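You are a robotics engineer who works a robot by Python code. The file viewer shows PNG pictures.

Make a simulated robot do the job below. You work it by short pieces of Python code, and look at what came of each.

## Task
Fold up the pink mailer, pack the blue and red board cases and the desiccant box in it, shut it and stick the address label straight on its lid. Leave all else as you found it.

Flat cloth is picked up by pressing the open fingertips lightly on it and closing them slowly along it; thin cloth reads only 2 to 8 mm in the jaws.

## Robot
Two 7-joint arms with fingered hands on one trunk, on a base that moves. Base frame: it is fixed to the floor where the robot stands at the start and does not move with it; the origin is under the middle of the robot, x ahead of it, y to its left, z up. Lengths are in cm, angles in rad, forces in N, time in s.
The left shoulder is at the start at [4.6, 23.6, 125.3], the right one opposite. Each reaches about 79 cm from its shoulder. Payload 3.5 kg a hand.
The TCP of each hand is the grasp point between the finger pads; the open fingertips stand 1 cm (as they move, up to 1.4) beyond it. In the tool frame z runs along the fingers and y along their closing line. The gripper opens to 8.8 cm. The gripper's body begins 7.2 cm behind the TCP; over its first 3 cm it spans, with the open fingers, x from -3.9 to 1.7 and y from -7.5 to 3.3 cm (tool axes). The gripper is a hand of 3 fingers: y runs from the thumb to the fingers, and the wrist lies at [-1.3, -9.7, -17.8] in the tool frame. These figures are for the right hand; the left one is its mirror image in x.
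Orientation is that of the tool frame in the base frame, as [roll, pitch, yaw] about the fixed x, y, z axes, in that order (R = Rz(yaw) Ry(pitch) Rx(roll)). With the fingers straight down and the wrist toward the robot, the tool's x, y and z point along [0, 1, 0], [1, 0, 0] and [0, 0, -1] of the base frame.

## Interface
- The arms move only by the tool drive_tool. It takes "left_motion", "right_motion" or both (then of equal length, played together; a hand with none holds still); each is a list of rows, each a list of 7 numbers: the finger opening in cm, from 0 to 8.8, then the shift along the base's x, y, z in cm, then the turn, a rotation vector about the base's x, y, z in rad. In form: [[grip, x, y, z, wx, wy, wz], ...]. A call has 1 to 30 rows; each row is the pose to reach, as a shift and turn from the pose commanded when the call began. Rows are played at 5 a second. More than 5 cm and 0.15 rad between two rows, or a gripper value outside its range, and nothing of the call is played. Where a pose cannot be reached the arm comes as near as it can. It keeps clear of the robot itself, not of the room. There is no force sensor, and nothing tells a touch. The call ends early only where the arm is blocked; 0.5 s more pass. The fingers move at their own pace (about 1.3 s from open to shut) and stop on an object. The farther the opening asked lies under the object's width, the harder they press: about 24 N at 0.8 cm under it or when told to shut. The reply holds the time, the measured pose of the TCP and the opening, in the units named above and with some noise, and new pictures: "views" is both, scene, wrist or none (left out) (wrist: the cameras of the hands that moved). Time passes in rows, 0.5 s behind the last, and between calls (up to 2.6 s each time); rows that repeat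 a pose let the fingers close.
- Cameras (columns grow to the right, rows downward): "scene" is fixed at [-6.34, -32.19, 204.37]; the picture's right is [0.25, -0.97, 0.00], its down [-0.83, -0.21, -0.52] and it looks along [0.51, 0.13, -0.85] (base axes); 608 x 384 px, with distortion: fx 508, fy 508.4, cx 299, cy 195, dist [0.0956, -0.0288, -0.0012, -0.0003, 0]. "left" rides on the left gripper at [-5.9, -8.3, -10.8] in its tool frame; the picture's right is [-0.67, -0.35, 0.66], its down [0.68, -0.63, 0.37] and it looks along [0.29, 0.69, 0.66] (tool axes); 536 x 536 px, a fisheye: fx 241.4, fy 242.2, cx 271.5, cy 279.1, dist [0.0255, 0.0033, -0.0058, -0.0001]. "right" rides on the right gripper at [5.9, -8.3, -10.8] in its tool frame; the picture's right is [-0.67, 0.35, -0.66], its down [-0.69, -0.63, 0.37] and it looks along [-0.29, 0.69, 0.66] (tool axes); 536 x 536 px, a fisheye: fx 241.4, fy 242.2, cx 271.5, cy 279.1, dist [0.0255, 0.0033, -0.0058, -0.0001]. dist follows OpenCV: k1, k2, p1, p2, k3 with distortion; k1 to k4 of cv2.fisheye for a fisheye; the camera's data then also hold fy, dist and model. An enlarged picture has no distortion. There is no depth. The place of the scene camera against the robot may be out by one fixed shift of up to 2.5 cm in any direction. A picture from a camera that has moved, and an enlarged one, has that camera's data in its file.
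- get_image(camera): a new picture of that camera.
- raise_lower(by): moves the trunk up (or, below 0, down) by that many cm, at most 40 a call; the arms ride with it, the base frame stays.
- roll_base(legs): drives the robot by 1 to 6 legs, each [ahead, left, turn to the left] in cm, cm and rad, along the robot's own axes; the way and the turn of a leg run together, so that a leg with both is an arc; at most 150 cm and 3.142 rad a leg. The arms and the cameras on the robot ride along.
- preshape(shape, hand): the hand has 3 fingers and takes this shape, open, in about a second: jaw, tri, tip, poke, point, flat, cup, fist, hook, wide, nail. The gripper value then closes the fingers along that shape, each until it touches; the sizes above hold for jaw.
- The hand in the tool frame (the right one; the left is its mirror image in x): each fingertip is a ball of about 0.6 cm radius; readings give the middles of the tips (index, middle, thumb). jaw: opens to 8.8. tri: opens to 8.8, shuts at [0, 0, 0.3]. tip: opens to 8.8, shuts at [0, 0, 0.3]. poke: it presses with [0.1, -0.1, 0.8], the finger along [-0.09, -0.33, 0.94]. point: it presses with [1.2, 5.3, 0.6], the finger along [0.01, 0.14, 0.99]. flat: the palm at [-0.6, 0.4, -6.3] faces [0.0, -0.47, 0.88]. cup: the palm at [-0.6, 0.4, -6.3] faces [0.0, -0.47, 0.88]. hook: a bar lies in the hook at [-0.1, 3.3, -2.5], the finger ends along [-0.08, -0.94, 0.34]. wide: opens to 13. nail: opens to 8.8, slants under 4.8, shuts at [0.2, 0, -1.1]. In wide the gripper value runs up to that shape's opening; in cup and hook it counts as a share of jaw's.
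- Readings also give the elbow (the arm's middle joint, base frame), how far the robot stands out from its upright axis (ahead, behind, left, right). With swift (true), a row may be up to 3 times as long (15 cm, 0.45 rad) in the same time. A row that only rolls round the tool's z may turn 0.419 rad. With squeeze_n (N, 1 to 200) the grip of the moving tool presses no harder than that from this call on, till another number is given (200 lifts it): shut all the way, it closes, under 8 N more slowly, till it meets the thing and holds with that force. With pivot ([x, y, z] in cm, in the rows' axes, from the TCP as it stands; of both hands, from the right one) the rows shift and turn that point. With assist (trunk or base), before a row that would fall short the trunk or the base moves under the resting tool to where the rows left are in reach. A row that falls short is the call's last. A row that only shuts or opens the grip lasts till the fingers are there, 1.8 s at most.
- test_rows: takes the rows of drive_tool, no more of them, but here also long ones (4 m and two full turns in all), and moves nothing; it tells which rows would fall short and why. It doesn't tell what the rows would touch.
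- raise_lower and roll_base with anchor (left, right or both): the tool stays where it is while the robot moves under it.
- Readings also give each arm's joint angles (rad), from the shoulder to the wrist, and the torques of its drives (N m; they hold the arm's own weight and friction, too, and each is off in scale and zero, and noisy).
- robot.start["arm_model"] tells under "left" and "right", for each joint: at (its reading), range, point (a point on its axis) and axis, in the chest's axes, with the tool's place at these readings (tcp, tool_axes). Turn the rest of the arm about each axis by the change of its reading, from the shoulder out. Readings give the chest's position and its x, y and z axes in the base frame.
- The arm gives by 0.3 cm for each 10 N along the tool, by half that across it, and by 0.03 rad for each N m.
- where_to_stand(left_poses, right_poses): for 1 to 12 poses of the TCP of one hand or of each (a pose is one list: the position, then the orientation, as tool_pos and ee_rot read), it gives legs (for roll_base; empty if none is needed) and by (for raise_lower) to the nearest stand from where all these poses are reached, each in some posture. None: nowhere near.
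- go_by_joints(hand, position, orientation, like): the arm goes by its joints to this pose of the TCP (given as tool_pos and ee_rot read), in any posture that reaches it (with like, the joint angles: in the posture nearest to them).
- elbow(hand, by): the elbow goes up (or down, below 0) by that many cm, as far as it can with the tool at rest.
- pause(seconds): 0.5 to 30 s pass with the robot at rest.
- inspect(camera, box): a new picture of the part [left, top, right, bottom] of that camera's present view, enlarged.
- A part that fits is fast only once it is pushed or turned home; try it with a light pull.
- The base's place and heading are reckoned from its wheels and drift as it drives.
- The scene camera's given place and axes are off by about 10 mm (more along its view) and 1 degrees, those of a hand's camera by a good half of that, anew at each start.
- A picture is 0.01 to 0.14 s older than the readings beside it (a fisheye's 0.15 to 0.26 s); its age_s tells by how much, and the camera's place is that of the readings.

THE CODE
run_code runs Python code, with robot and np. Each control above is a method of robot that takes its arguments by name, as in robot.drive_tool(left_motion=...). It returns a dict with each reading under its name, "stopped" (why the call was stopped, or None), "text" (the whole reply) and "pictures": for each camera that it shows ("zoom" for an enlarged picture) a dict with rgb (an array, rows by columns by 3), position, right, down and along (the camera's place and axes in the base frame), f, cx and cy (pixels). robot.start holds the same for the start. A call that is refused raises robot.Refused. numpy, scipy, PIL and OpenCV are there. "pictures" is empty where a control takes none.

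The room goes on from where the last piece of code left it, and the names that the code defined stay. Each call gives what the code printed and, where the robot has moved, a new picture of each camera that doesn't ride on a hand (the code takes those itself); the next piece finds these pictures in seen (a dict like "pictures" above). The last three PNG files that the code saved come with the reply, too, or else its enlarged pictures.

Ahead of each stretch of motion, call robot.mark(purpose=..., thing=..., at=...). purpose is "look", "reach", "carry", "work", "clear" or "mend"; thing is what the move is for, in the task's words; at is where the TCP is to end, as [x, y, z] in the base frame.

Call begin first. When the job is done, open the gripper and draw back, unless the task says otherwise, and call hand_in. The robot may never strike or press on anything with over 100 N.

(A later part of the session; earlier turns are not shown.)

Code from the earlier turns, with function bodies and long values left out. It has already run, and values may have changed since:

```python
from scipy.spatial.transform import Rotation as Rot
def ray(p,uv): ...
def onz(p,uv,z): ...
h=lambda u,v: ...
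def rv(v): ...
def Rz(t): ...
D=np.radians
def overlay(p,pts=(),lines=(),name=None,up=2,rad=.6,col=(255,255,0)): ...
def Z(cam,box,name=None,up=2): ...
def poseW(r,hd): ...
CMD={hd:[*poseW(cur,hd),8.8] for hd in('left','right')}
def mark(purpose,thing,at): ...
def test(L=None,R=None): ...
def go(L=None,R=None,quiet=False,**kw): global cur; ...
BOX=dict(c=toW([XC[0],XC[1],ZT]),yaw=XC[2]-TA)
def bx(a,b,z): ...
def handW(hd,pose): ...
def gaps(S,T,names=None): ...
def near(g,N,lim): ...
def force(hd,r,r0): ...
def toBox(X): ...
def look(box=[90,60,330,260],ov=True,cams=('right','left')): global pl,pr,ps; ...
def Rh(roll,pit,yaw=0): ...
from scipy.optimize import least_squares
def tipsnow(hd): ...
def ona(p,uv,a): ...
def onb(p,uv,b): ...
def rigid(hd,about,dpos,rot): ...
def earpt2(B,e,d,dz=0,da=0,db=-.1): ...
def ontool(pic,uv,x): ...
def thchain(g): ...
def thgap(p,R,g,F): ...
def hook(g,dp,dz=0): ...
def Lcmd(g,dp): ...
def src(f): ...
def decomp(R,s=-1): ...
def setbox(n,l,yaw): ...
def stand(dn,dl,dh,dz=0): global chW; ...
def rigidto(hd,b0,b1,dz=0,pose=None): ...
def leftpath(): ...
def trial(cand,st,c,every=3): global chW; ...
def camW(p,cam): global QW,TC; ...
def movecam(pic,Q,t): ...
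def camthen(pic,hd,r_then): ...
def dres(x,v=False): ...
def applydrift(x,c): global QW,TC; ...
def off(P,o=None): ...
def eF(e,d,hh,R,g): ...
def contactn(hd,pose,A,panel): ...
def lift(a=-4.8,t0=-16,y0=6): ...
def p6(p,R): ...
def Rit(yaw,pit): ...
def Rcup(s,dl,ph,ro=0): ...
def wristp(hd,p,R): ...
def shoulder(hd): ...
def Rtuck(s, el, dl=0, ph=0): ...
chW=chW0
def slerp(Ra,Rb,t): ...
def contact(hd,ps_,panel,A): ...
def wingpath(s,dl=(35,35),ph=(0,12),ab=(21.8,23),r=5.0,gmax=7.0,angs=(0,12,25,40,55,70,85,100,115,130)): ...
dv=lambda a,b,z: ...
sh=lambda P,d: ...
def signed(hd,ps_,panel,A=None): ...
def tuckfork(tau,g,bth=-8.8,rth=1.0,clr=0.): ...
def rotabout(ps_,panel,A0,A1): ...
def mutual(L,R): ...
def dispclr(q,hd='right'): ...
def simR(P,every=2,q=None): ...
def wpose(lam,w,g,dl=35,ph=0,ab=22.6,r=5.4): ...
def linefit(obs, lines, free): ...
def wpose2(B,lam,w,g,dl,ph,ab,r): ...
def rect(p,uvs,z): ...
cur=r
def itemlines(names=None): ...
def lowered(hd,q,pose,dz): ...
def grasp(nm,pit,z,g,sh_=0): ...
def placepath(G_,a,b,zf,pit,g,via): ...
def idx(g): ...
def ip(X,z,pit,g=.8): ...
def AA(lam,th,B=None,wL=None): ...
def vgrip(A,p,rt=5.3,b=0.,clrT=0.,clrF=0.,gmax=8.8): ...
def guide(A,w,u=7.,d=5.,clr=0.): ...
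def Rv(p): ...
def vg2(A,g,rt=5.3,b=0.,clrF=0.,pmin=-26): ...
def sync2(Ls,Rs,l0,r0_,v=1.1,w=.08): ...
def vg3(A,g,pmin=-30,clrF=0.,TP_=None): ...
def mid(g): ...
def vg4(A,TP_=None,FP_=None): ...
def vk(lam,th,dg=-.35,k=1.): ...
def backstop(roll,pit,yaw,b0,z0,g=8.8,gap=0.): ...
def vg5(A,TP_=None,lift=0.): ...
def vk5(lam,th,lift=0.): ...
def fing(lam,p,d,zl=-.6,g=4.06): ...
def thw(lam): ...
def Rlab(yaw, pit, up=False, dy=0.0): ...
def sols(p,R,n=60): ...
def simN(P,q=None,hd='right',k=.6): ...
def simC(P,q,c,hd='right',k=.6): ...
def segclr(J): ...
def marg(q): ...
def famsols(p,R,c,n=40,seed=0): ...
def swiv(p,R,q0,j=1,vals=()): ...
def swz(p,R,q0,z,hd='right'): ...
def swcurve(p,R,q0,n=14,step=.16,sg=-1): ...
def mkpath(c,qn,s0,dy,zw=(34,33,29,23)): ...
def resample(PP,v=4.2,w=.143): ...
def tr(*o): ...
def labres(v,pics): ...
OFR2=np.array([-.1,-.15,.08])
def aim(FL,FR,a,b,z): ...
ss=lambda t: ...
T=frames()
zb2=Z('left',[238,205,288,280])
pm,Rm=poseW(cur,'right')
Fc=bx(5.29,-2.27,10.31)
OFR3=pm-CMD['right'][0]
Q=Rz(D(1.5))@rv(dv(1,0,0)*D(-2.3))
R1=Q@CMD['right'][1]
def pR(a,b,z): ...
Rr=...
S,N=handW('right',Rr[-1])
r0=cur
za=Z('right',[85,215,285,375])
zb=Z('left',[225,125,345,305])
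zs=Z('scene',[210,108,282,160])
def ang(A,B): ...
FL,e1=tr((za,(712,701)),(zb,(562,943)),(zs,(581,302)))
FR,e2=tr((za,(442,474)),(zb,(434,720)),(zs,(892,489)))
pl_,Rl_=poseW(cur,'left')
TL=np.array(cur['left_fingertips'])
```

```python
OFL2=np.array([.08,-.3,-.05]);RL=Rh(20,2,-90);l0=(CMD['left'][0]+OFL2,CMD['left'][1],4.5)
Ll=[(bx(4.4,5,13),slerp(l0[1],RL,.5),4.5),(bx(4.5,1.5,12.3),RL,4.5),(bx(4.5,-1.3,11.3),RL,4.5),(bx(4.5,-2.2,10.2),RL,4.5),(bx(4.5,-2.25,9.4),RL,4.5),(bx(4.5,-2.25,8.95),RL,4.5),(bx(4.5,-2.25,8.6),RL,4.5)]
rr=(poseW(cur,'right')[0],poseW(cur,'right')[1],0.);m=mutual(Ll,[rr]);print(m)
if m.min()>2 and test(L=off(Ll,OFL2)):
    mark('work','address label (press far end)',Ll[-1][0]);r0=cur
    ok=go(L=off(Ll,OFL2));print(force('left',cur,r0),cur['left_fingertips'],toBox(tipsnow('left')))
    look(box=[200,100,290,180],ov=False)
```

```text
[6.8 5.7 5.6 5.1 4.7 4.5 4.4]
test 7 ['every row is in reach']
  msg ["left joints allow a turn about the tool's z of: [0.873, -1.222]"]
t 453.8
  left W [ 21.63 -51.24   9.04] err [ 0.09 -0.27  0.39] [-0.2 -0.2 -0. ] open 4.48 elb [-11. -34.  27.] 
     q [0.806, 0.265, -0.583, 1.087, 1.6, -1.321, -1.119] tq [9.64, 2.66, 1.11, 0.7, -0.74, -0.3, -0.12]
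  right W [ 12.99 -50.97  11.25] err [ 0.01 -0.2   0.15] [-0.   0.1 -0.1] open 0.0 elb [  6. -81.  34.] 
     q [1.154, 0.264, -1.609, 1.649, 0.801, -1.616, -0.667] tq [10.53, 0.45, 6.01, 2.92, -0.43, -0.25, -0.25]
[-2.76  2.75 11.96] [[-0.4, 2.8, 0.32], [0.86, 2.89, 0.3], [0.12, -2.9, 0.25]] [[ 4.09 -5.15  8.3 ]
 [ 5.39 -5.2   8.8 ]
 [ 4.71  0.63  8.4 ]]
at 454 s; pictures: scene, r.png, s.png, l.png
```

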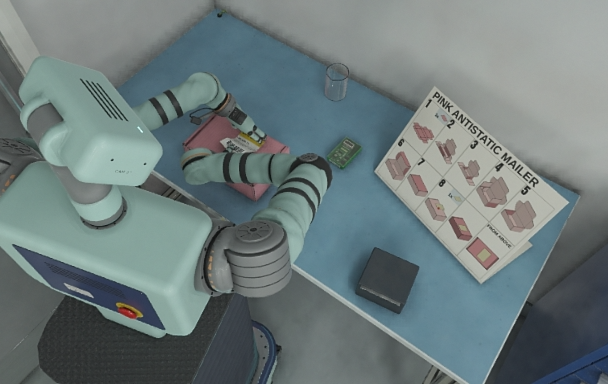

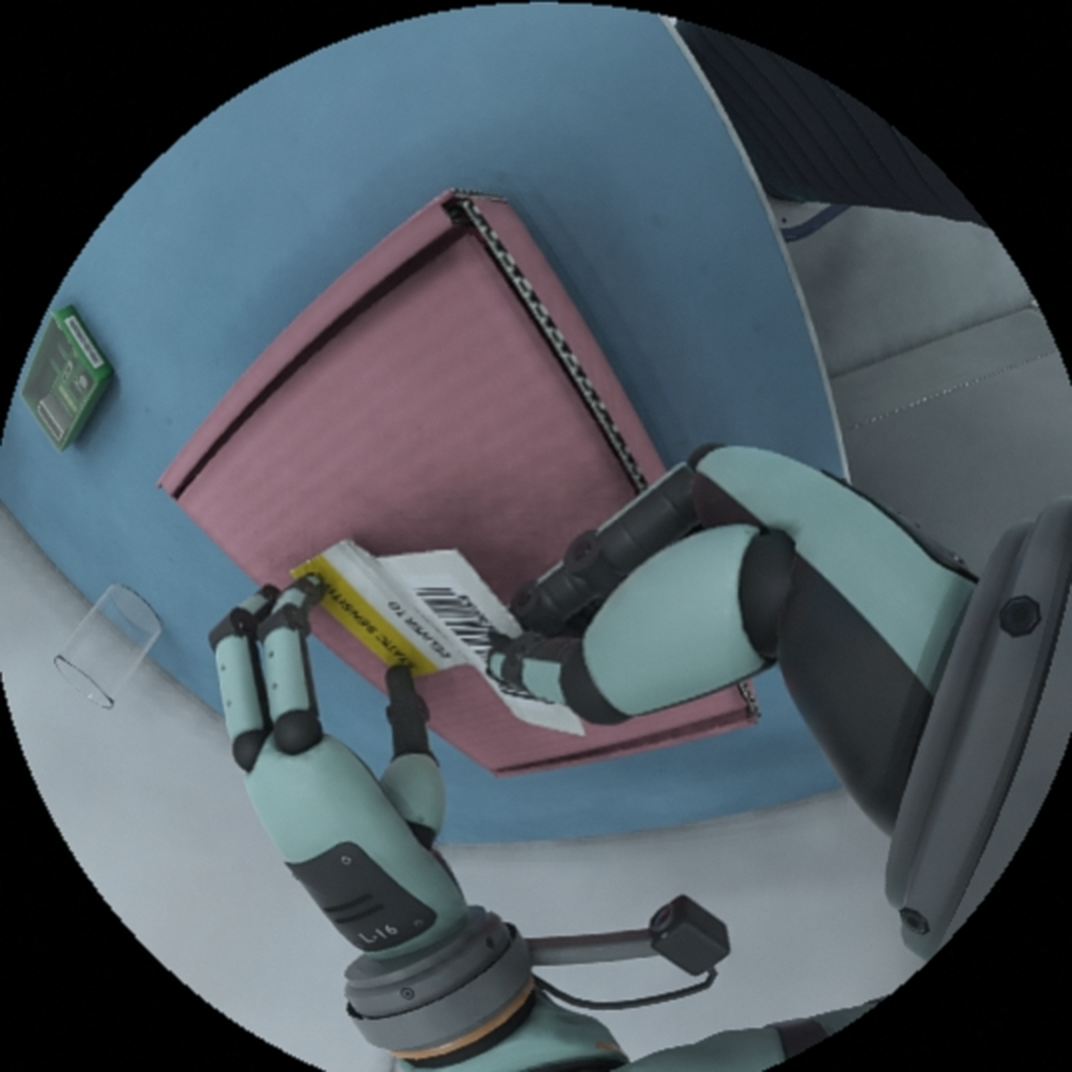

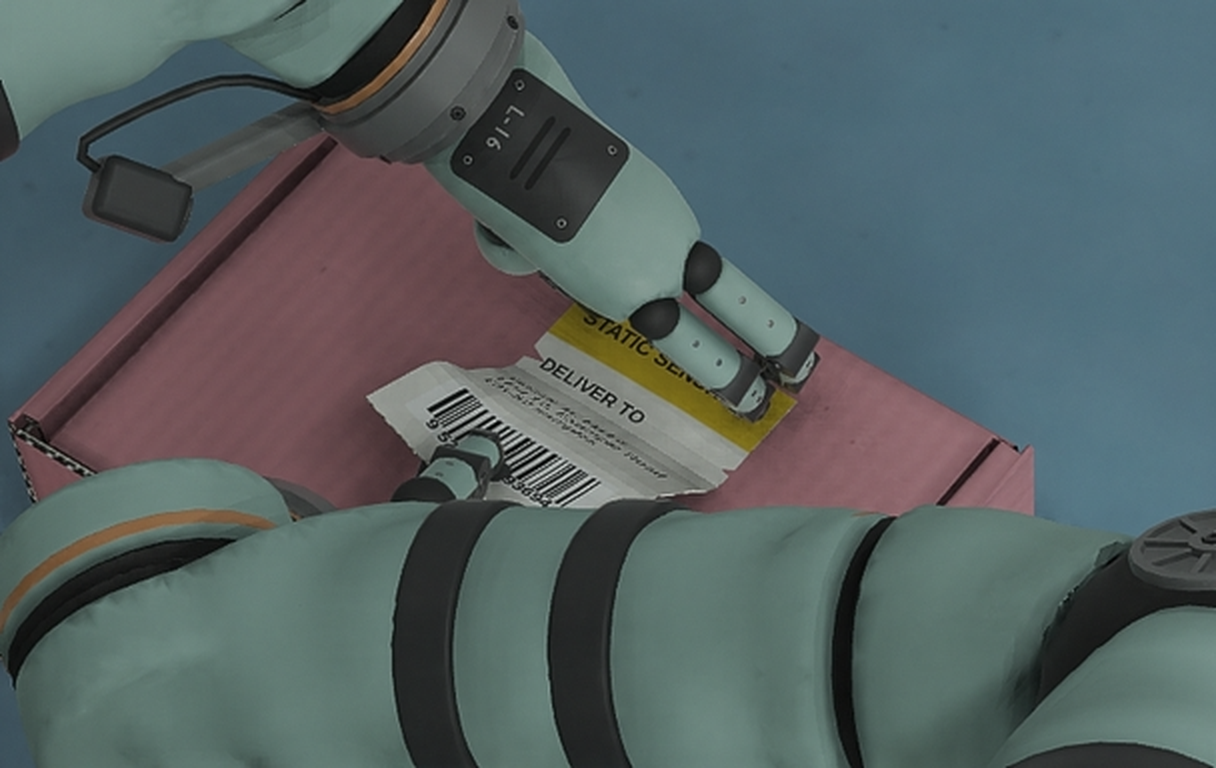

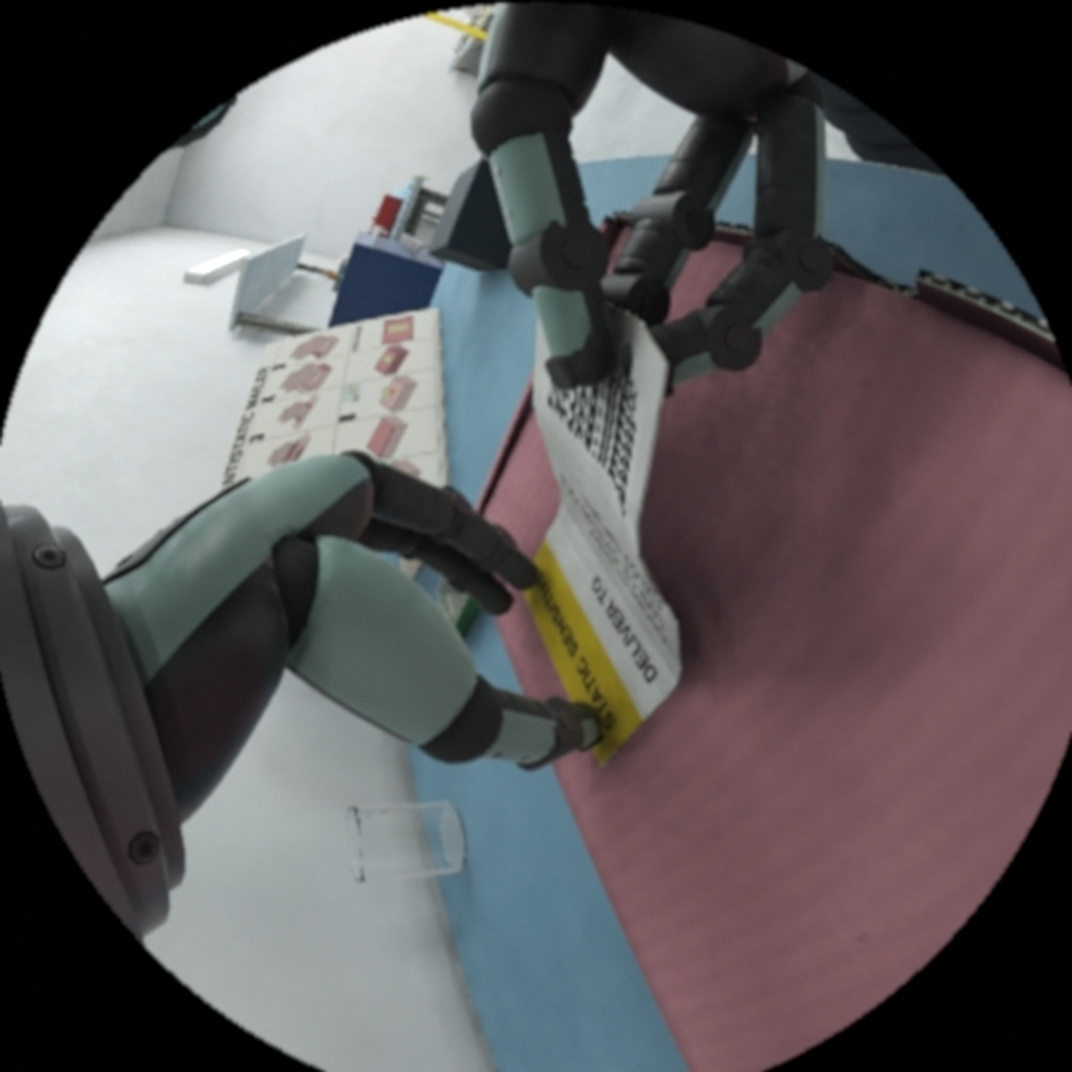

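```python
za=Z('right',[75,225,275,395]);overlay(za,name='a.png')
zb=Z('left',[225,235,365,425]);overlay(zb,name='b.png')
zs=Z('scene',[215,115,287,160]);overlay(zs,name='c.png');None
```

```text
at 454 s; pictures: a.png, b.png, c.png
```

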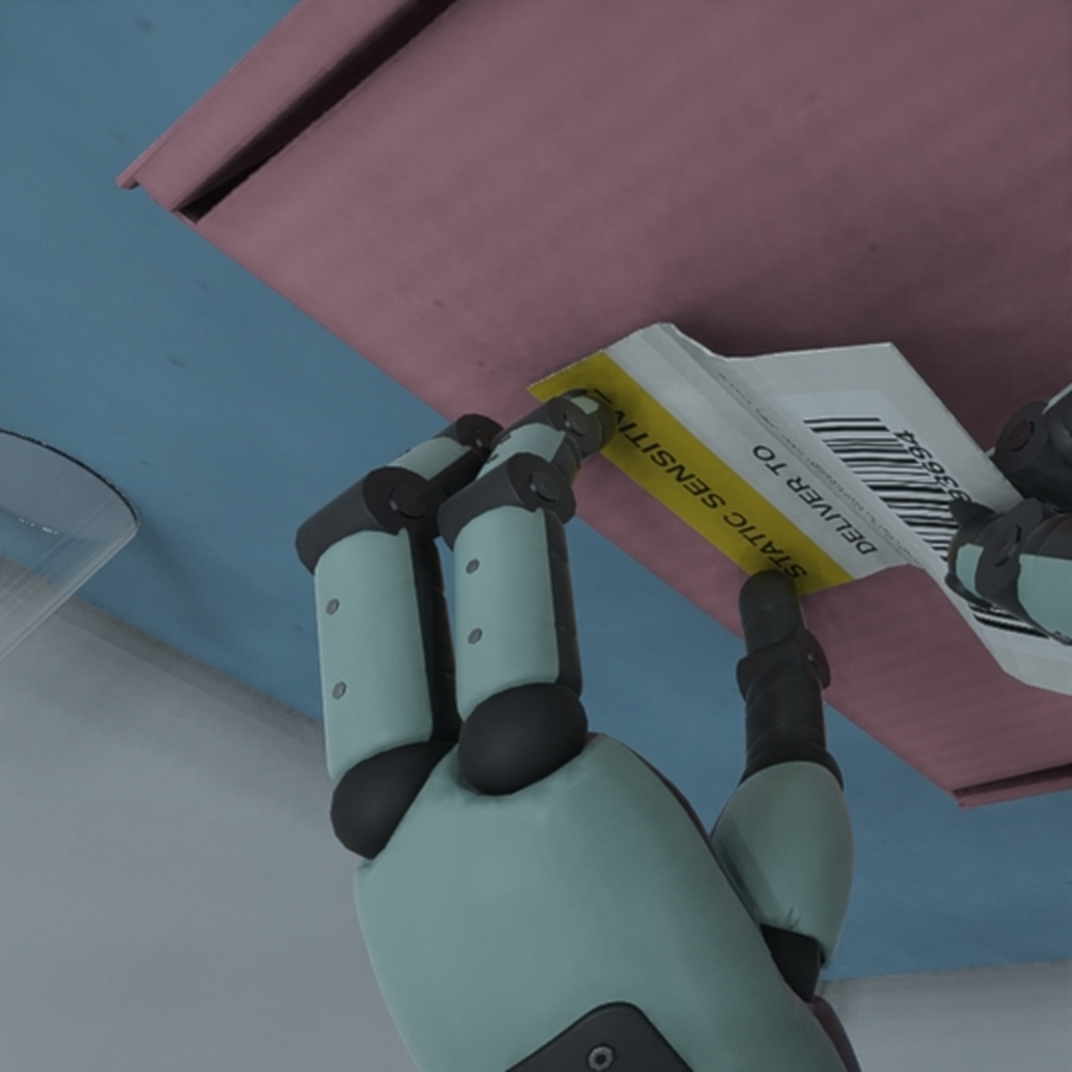

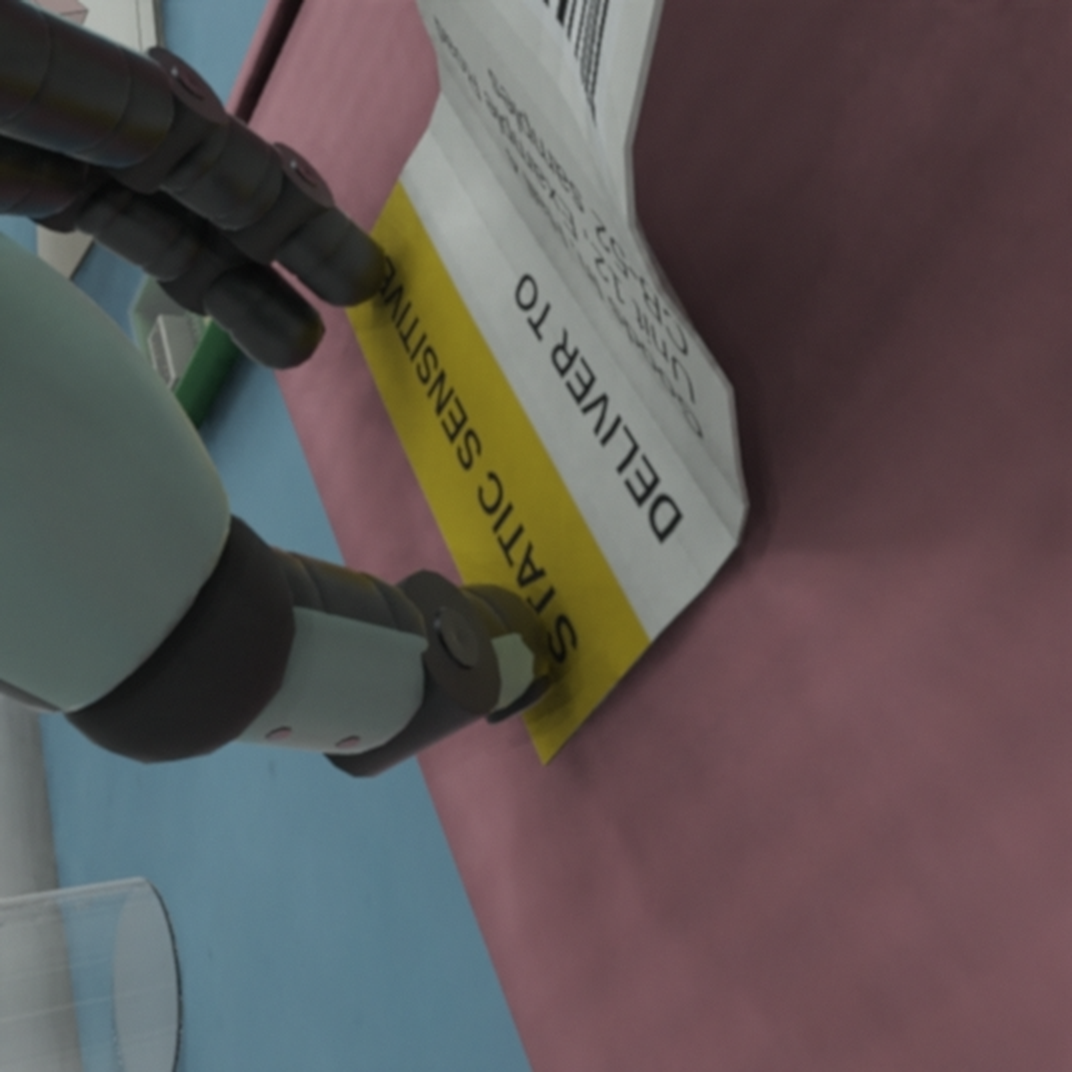

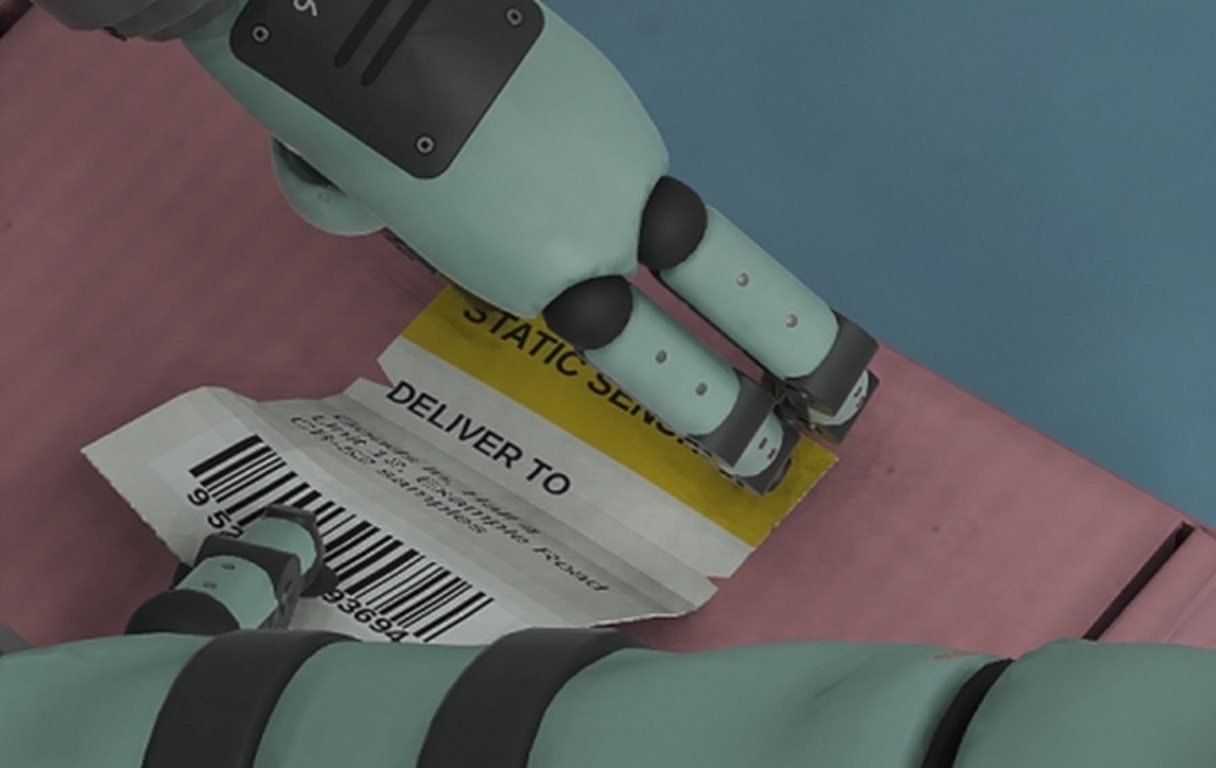

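```python
OFR4=np.array([.03,-.1,.15]);p0_,R0_=CMD['right'][0]+OFR4,CMD['right'][1];up=-R0_[:,1]
Rr=[(p0_+up*.45,R0_,1.0),(p0_+up*.9+dv(-.4,0,0),R0_,1.9),(p0_+up*.9+dv(-1.6,0,0),R0_,1.9),(p0_+up*.9+dv(-3.2,0,0),R0_,1.9),(p0_+up*.9+dv(-4.8,-.3,0),R0_,1.9),(p0_+up*.9+dv(-5.8,-1.8,.4),R0_,1.9),
    (p0_+dv(-5.8,-5,2.2),R0_,3.3),(p0_+dv(-5.2,-9,3.4),R0_,4.8),(p0_+dv(-4.6,-12.5,4.3),R0_,6.2),(p0_+dv(-4.3,-14.5,4.8),R0_,7.5),(p0_+dv(-4.3,-15,5),R0_,8.8)]
for x in Rr: S,N=handW('right',x);print(toBox(x[0]).round(1),near(gaps(S,T),N,1.5))
o=simC(Rr,cur['right_joint angles'],chW());print(o[-1][0],o[-1][3][3].round(),o[-1][3][5].round())
if test(R=off(Rr,OFR4)):
    mark('clear','address label',Rr[-1][0]);ok=go(R=off(Rr,OFR4))
    look(box=[190,100,295,205],ov=False)
```

```text
[-4.  -1.7 11.7] F/index 1.1 lid/index 1.2 tuck/index 1.3
[-4.3 -1.8 12.1] F/index 1.3 lid/index 1.5
[-5.5 -1.8 12.1] F/index 1.3
[-7.1 -1.8 12.1] 
[-8.7 -2.1 12.1] 
[-9.7 -3.6 12.5] 
[-9.9 -6.7 13.5] 
[ -9.3 -10.7  14.7] 
[ -8.7 -14.2  15.6] 
[ -8.4 -16.2  16.1] 
[ -8.4 -16.7  16.3] 
[ 0.98  0.72 -1.57  2.3   0.77 -1.89 -0.57] [  6. -96.  34.] [ -6. -70.  29.]
test 11 ['every row is in reach']
  msg ["right joints allow a turn about the tool's z of: [3.84, -1.92]"]
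t 456.6
  left W [ 21.64 -51.28   9.01] err [ 0.1  -0.31  0.36] [ 0.  -0.1 -0. ] open 4.44 elb [-11. -34.  27.] 
     q [0.808, 0.264, -0.583, 1.082, 1.6, -1.321, -1.121] tq [10.05, 1.97, 1.22, 1.8, -0.28, -0.26, -0.01]
  right W [  8.89 -66.06  16.32] err [-0.08 -0.21  0.22] [ 0.   0.1 -0.1] open 8.43 elb [  8. -95.  37.] 
     q [1.087, 0.719, -1.66, 2.318, 0.803, -1.894, -0.468] tq [7.91, 3.43, 4.48, 2.21, -0.27, -0.41, -0.14]
at 458 s; pictures: scene, r.png, s.png, l.png
```

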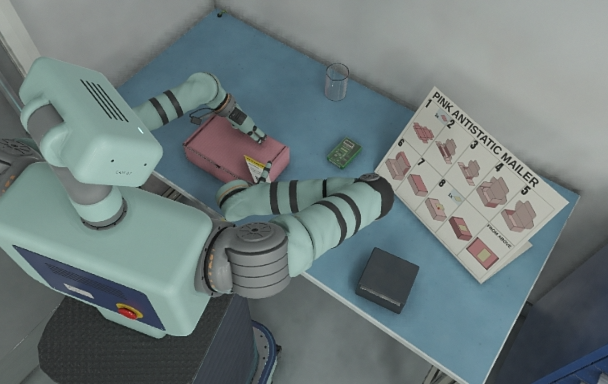

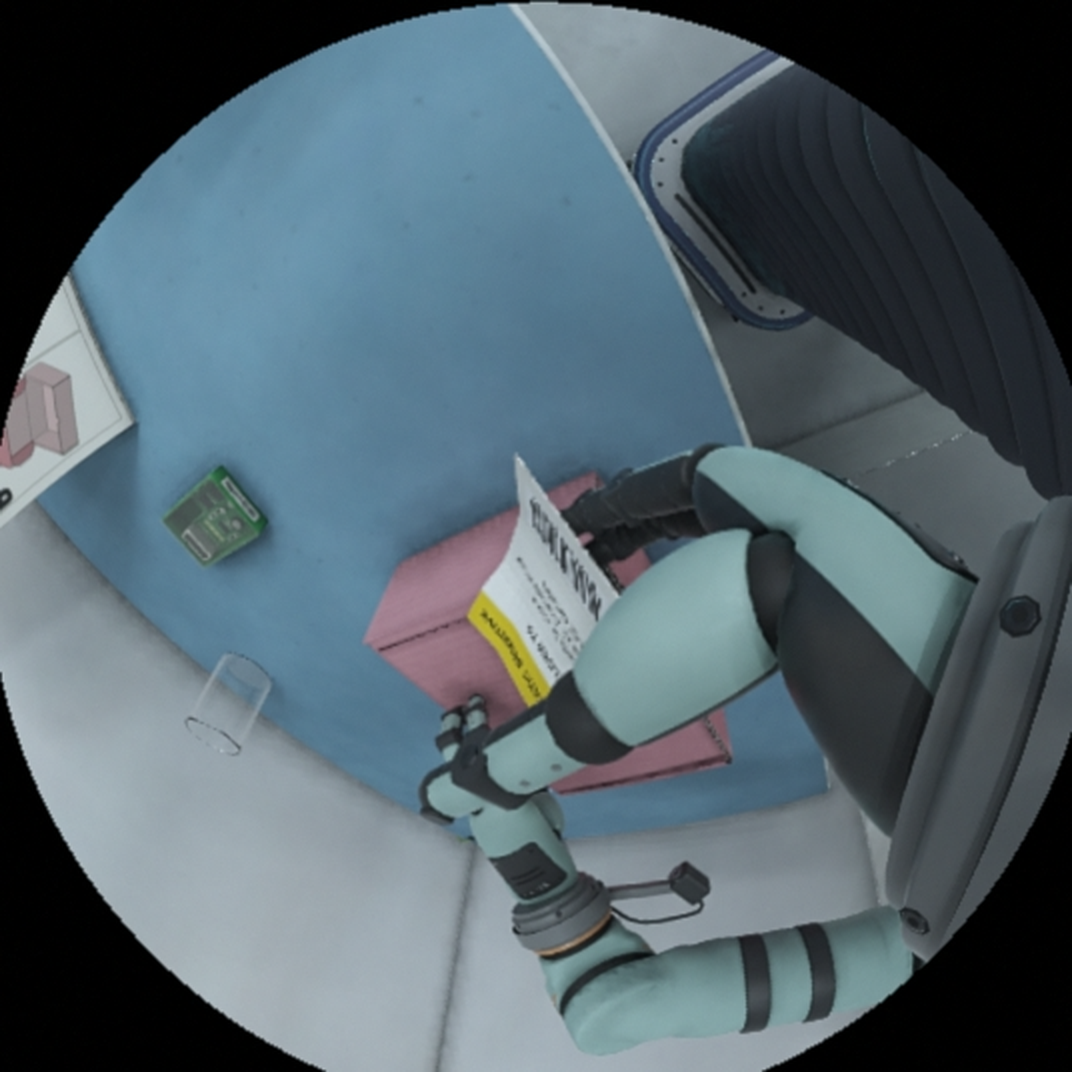

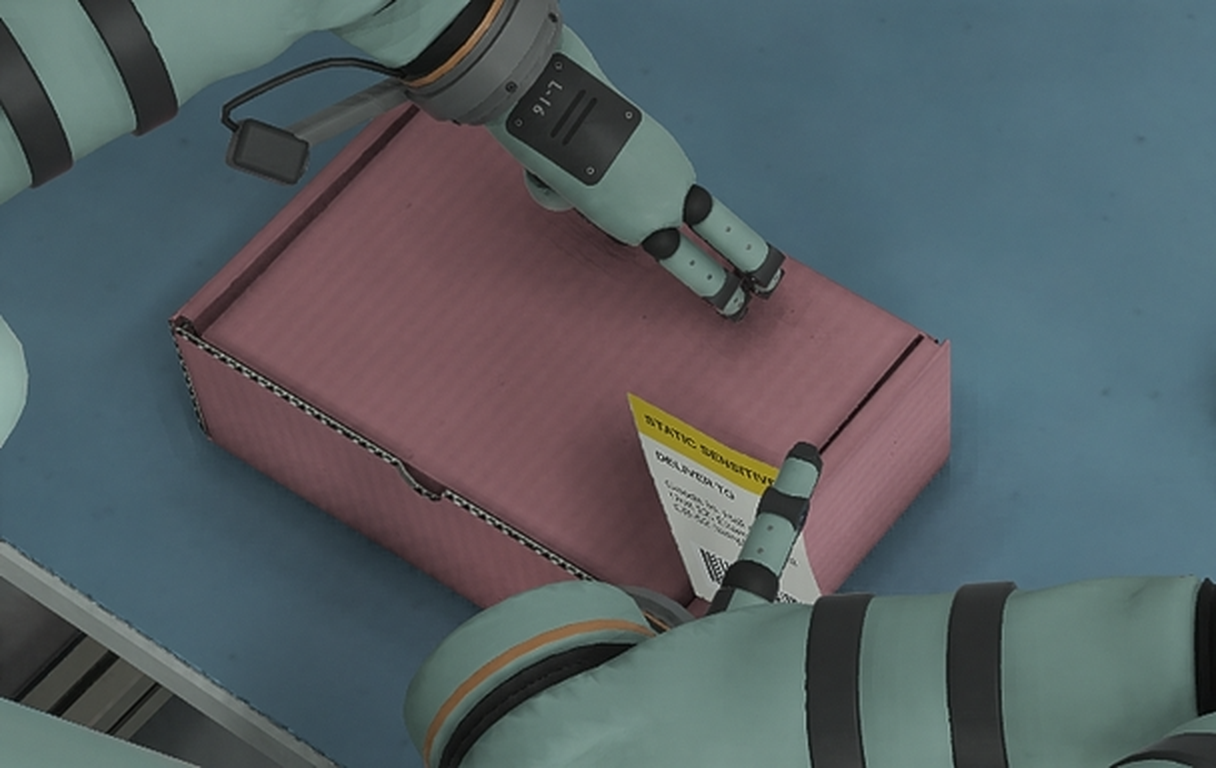

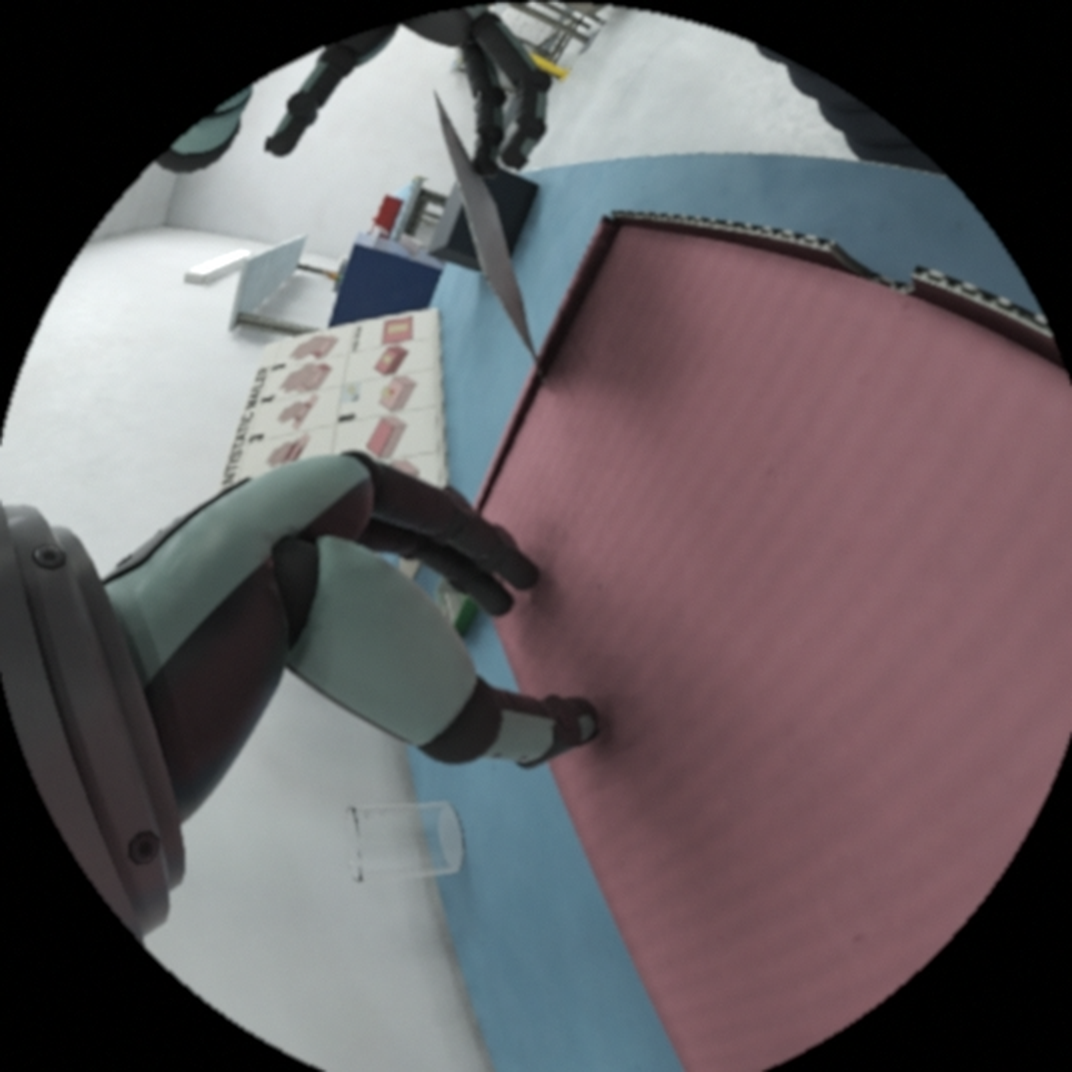

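```python
za=Z('right',[215,205,335,375]);overlay(za,name='a.png')
zb=Z('left',[200,25,300,205]);overlay(zb,name='b.png')
zs=Z('scene',[235,145,290,200]);overlay(zs,name='c.png');print(cur['right_fingertips'],toBox(tipsnow('right')),toBox(tipsnow('left')))
```

```text
[[0.63, 5.49, 0.0], [-1.01, 4.88, 0.34], [-0.06, -4.9, 0.09]] [[ -8.86 -16.49  12.1 ]
 [ -9.55 -14.93  11.5 ]
 [ -7.26 -17.07  21.  ]] [[ 4.06 -5.06  8.3 ]
 [ 5.36 -5.11  8.8 ]
 [ 4.69  0.41  8.4 ]]
at 458 s; pictures: scene, a.png, b.png, c.png
```

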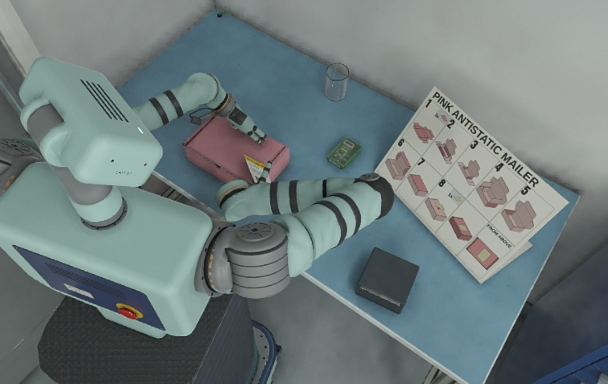

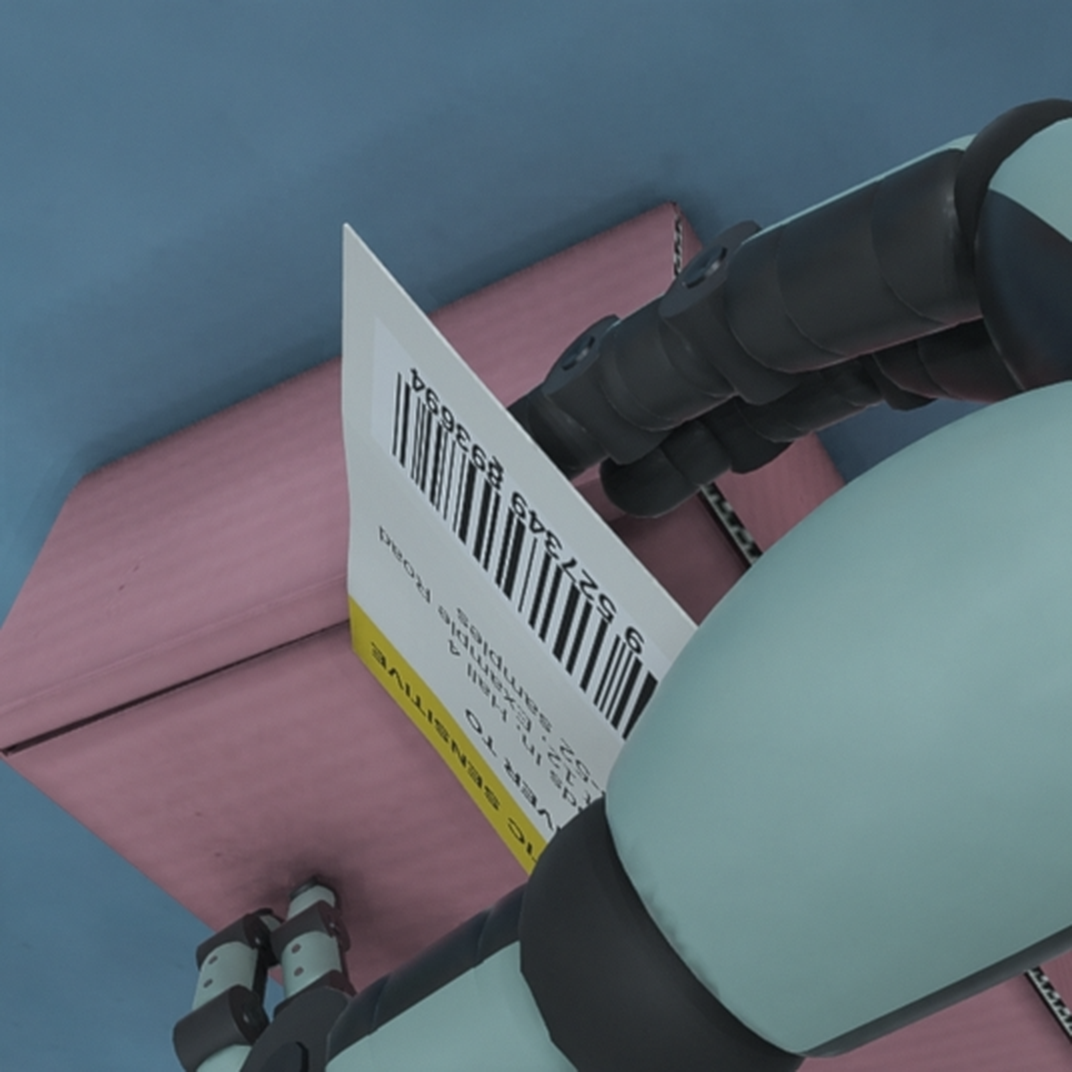

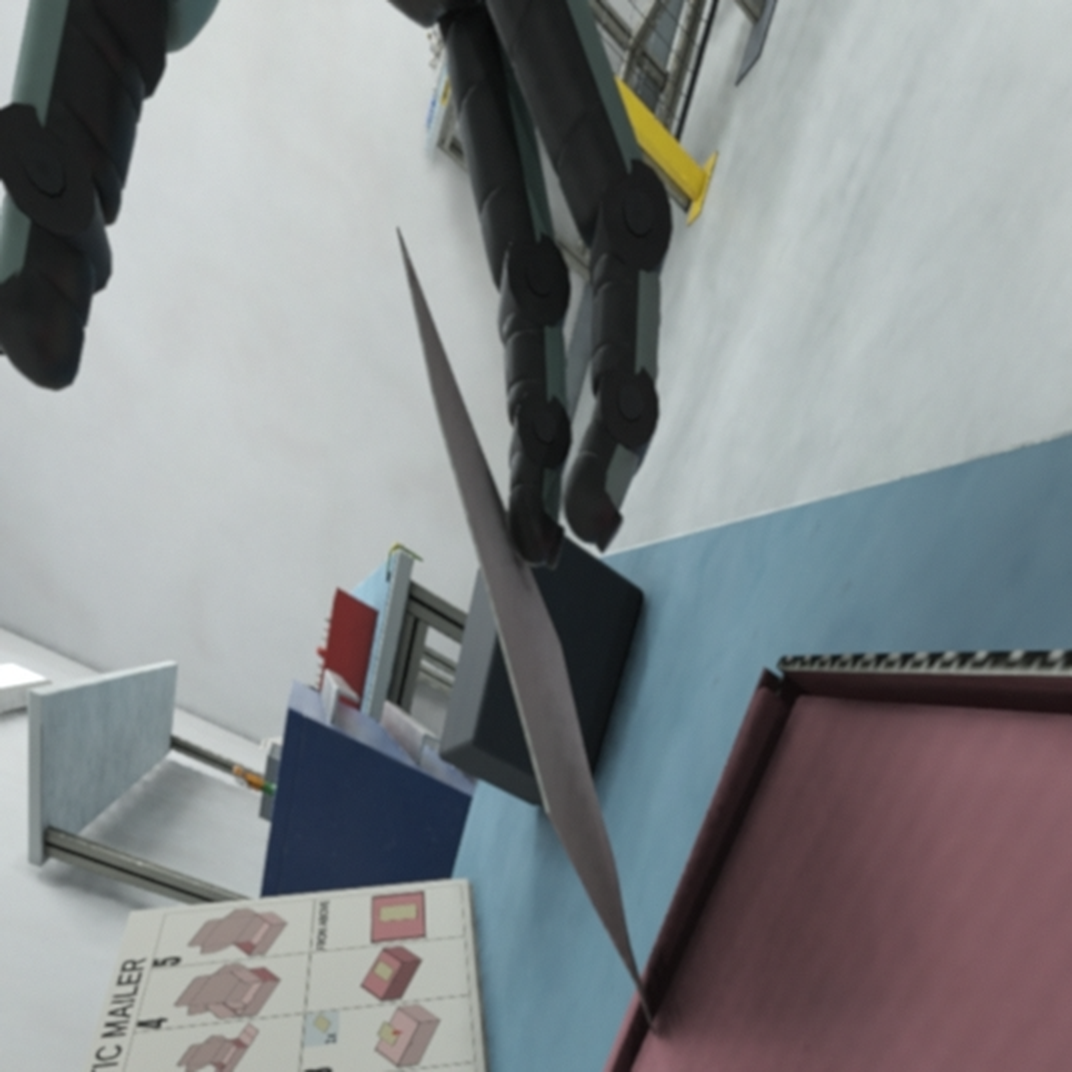

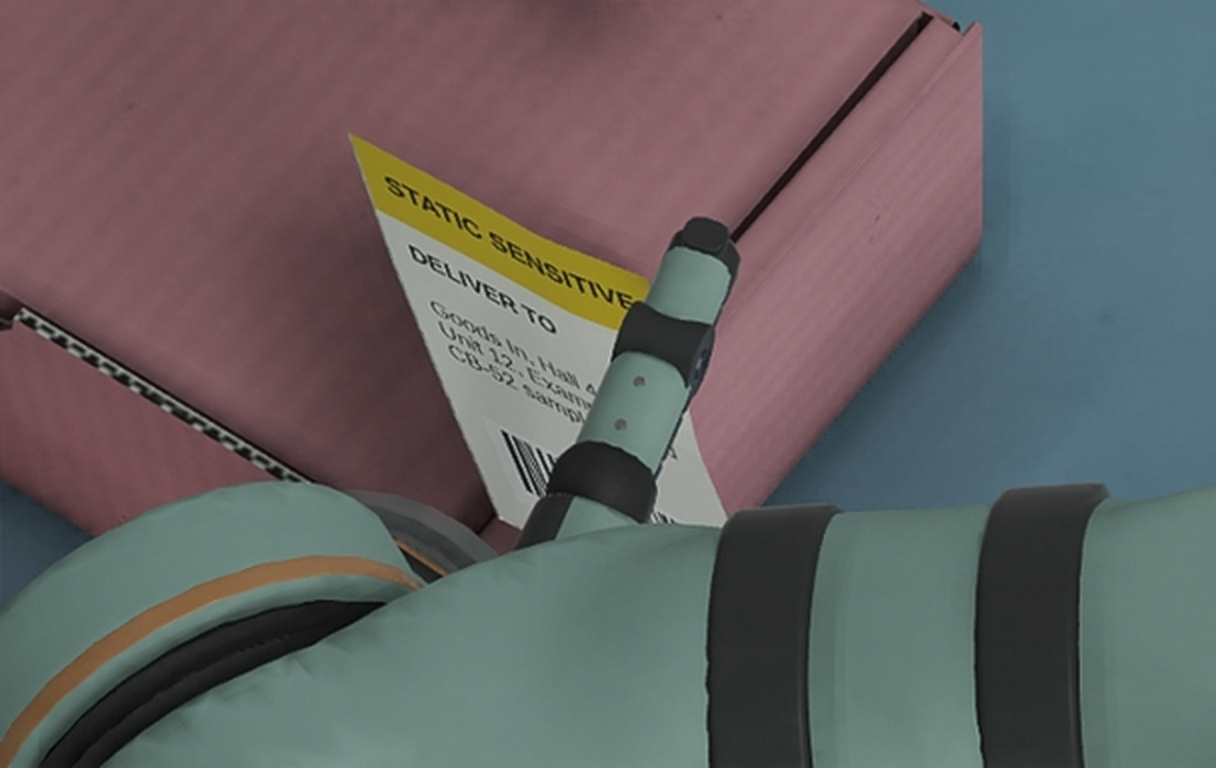

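```python
FL,e1=tr((zb,(655,1028)),(zs,(350,133)));print('FL',toBox(FL),e1)
FR,e2=tr((za,(353,650)),(zb,(548,812)));print('FR',toBox(FR),e2)
for uv in((520,510),(500,440),(470,400),(480,560)): print('NR?',uv,[toBox(x) if i==0 else x for i,x in enumerate(tr((za,(346,223)),(zb,uv)))])
def labres2(v):
    R=Rot.from_rotvec(v[3:6]).as_matrix();out=[]
    for p,uv,(sa,sb) in [(za,(346,223),(-1,-1)),(za,(353,650),(1,-1)),(zb,(655,1028),(1,1)),(zs,(350,133),(1,1)),(zb,(398,228),(-1,1)),(zb,(548,812),(1,-1))]:
        out.append(np.cross(v[:3]+R@[sa*5.7,sb*3.8,0]-p['position'],ray(p,h(*uv))))
    return np.concatenate(out)
s=least_squares(labres2,np.r_[bx(-6,-13,11),0,.6,.5]);RLb=Rot.from_rotvec(s.x[3:]).as_matrix();CLb=s.x[:3];print(np.linalg.norm(s.fun.reshape(-1,3),axis=1).round(2))
cs=np.array([CLb+RLb@[sa*5.7,sb*3.8,0] for sa,sb in((-1,1),(1,1),(1,-1),(-1,-1))]);print(toBox(cs).round(2));print('ypr',np.degrees(Rot.from_matrix(RLb).as_euler('ZYX')))
tp=tipsnow('right');print('tips in label',((tp-CLb)@RLb).round(2))
pm,Rm=poseW(cur,'right');print('label axes in tool',(Rm.T@RLb).round(2));print('corners in tool',((cs-pm)@Rm).round(1))
overlay(za,lines=[np.r_[cs,cs[:1]]],pts=tp,name='a.png');overlay(zb,lines=[np.r_[cs,cs[:1]]],pts=tp,name='b.png');overlay(zs,lines=[np.r_[cs,cs[:1]]],name='c.png');None
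```

```text
FL [-2.55 -5.27 10.72] [0.41, 0.41]
FR [ -3.92 -13.65  11.37] [0.15, 0.15]
NR? (520, 510) [array([ -9.02, -20.01,  12.49]), [0.42, 0.42]]
NR? (500, 440) [array([ -9.72, -20.32,  13.33]), [0.66, 0.66]]
NR? (470, 400) [array([-10.08, -20.62,  14.08]), [0.63, 0.63]]
NR? (480, 560) [array([ -8.42, -20.17,  12.8 ]), [0.27, 0.27]]
[1.26 1.21 2.55 0.33 2.09 4.  ]
[[-11.79 -13.09  17.32]
 [ -3.94  -6.54  12.28]
 [ -1.18 -12.62   8.66]
 [ -9.03 -19.18  13.7 ]]
ypr [40.97 26.25 32.14]
tips in label [[-3.33 -2.47 -1.56]
 [-2.64 -1.26 -2.71]
 [-6.49  0.73  6.3 ]]
label axes in tool [[-0.34 -0.93  0.17]
 [ 0.33 -0.29 -0.9 ]
 [ 0.88 -0.25  0.41]]
corners in tool [[-4.4  0.2 -2.4]
 [-8.3  4.   7.6]
 [-1.2  6.2  9.5]
 [ 2.6  2.4 -0.5]]
at 458 s; pictures: scene, a.png, b.png, c.png
```

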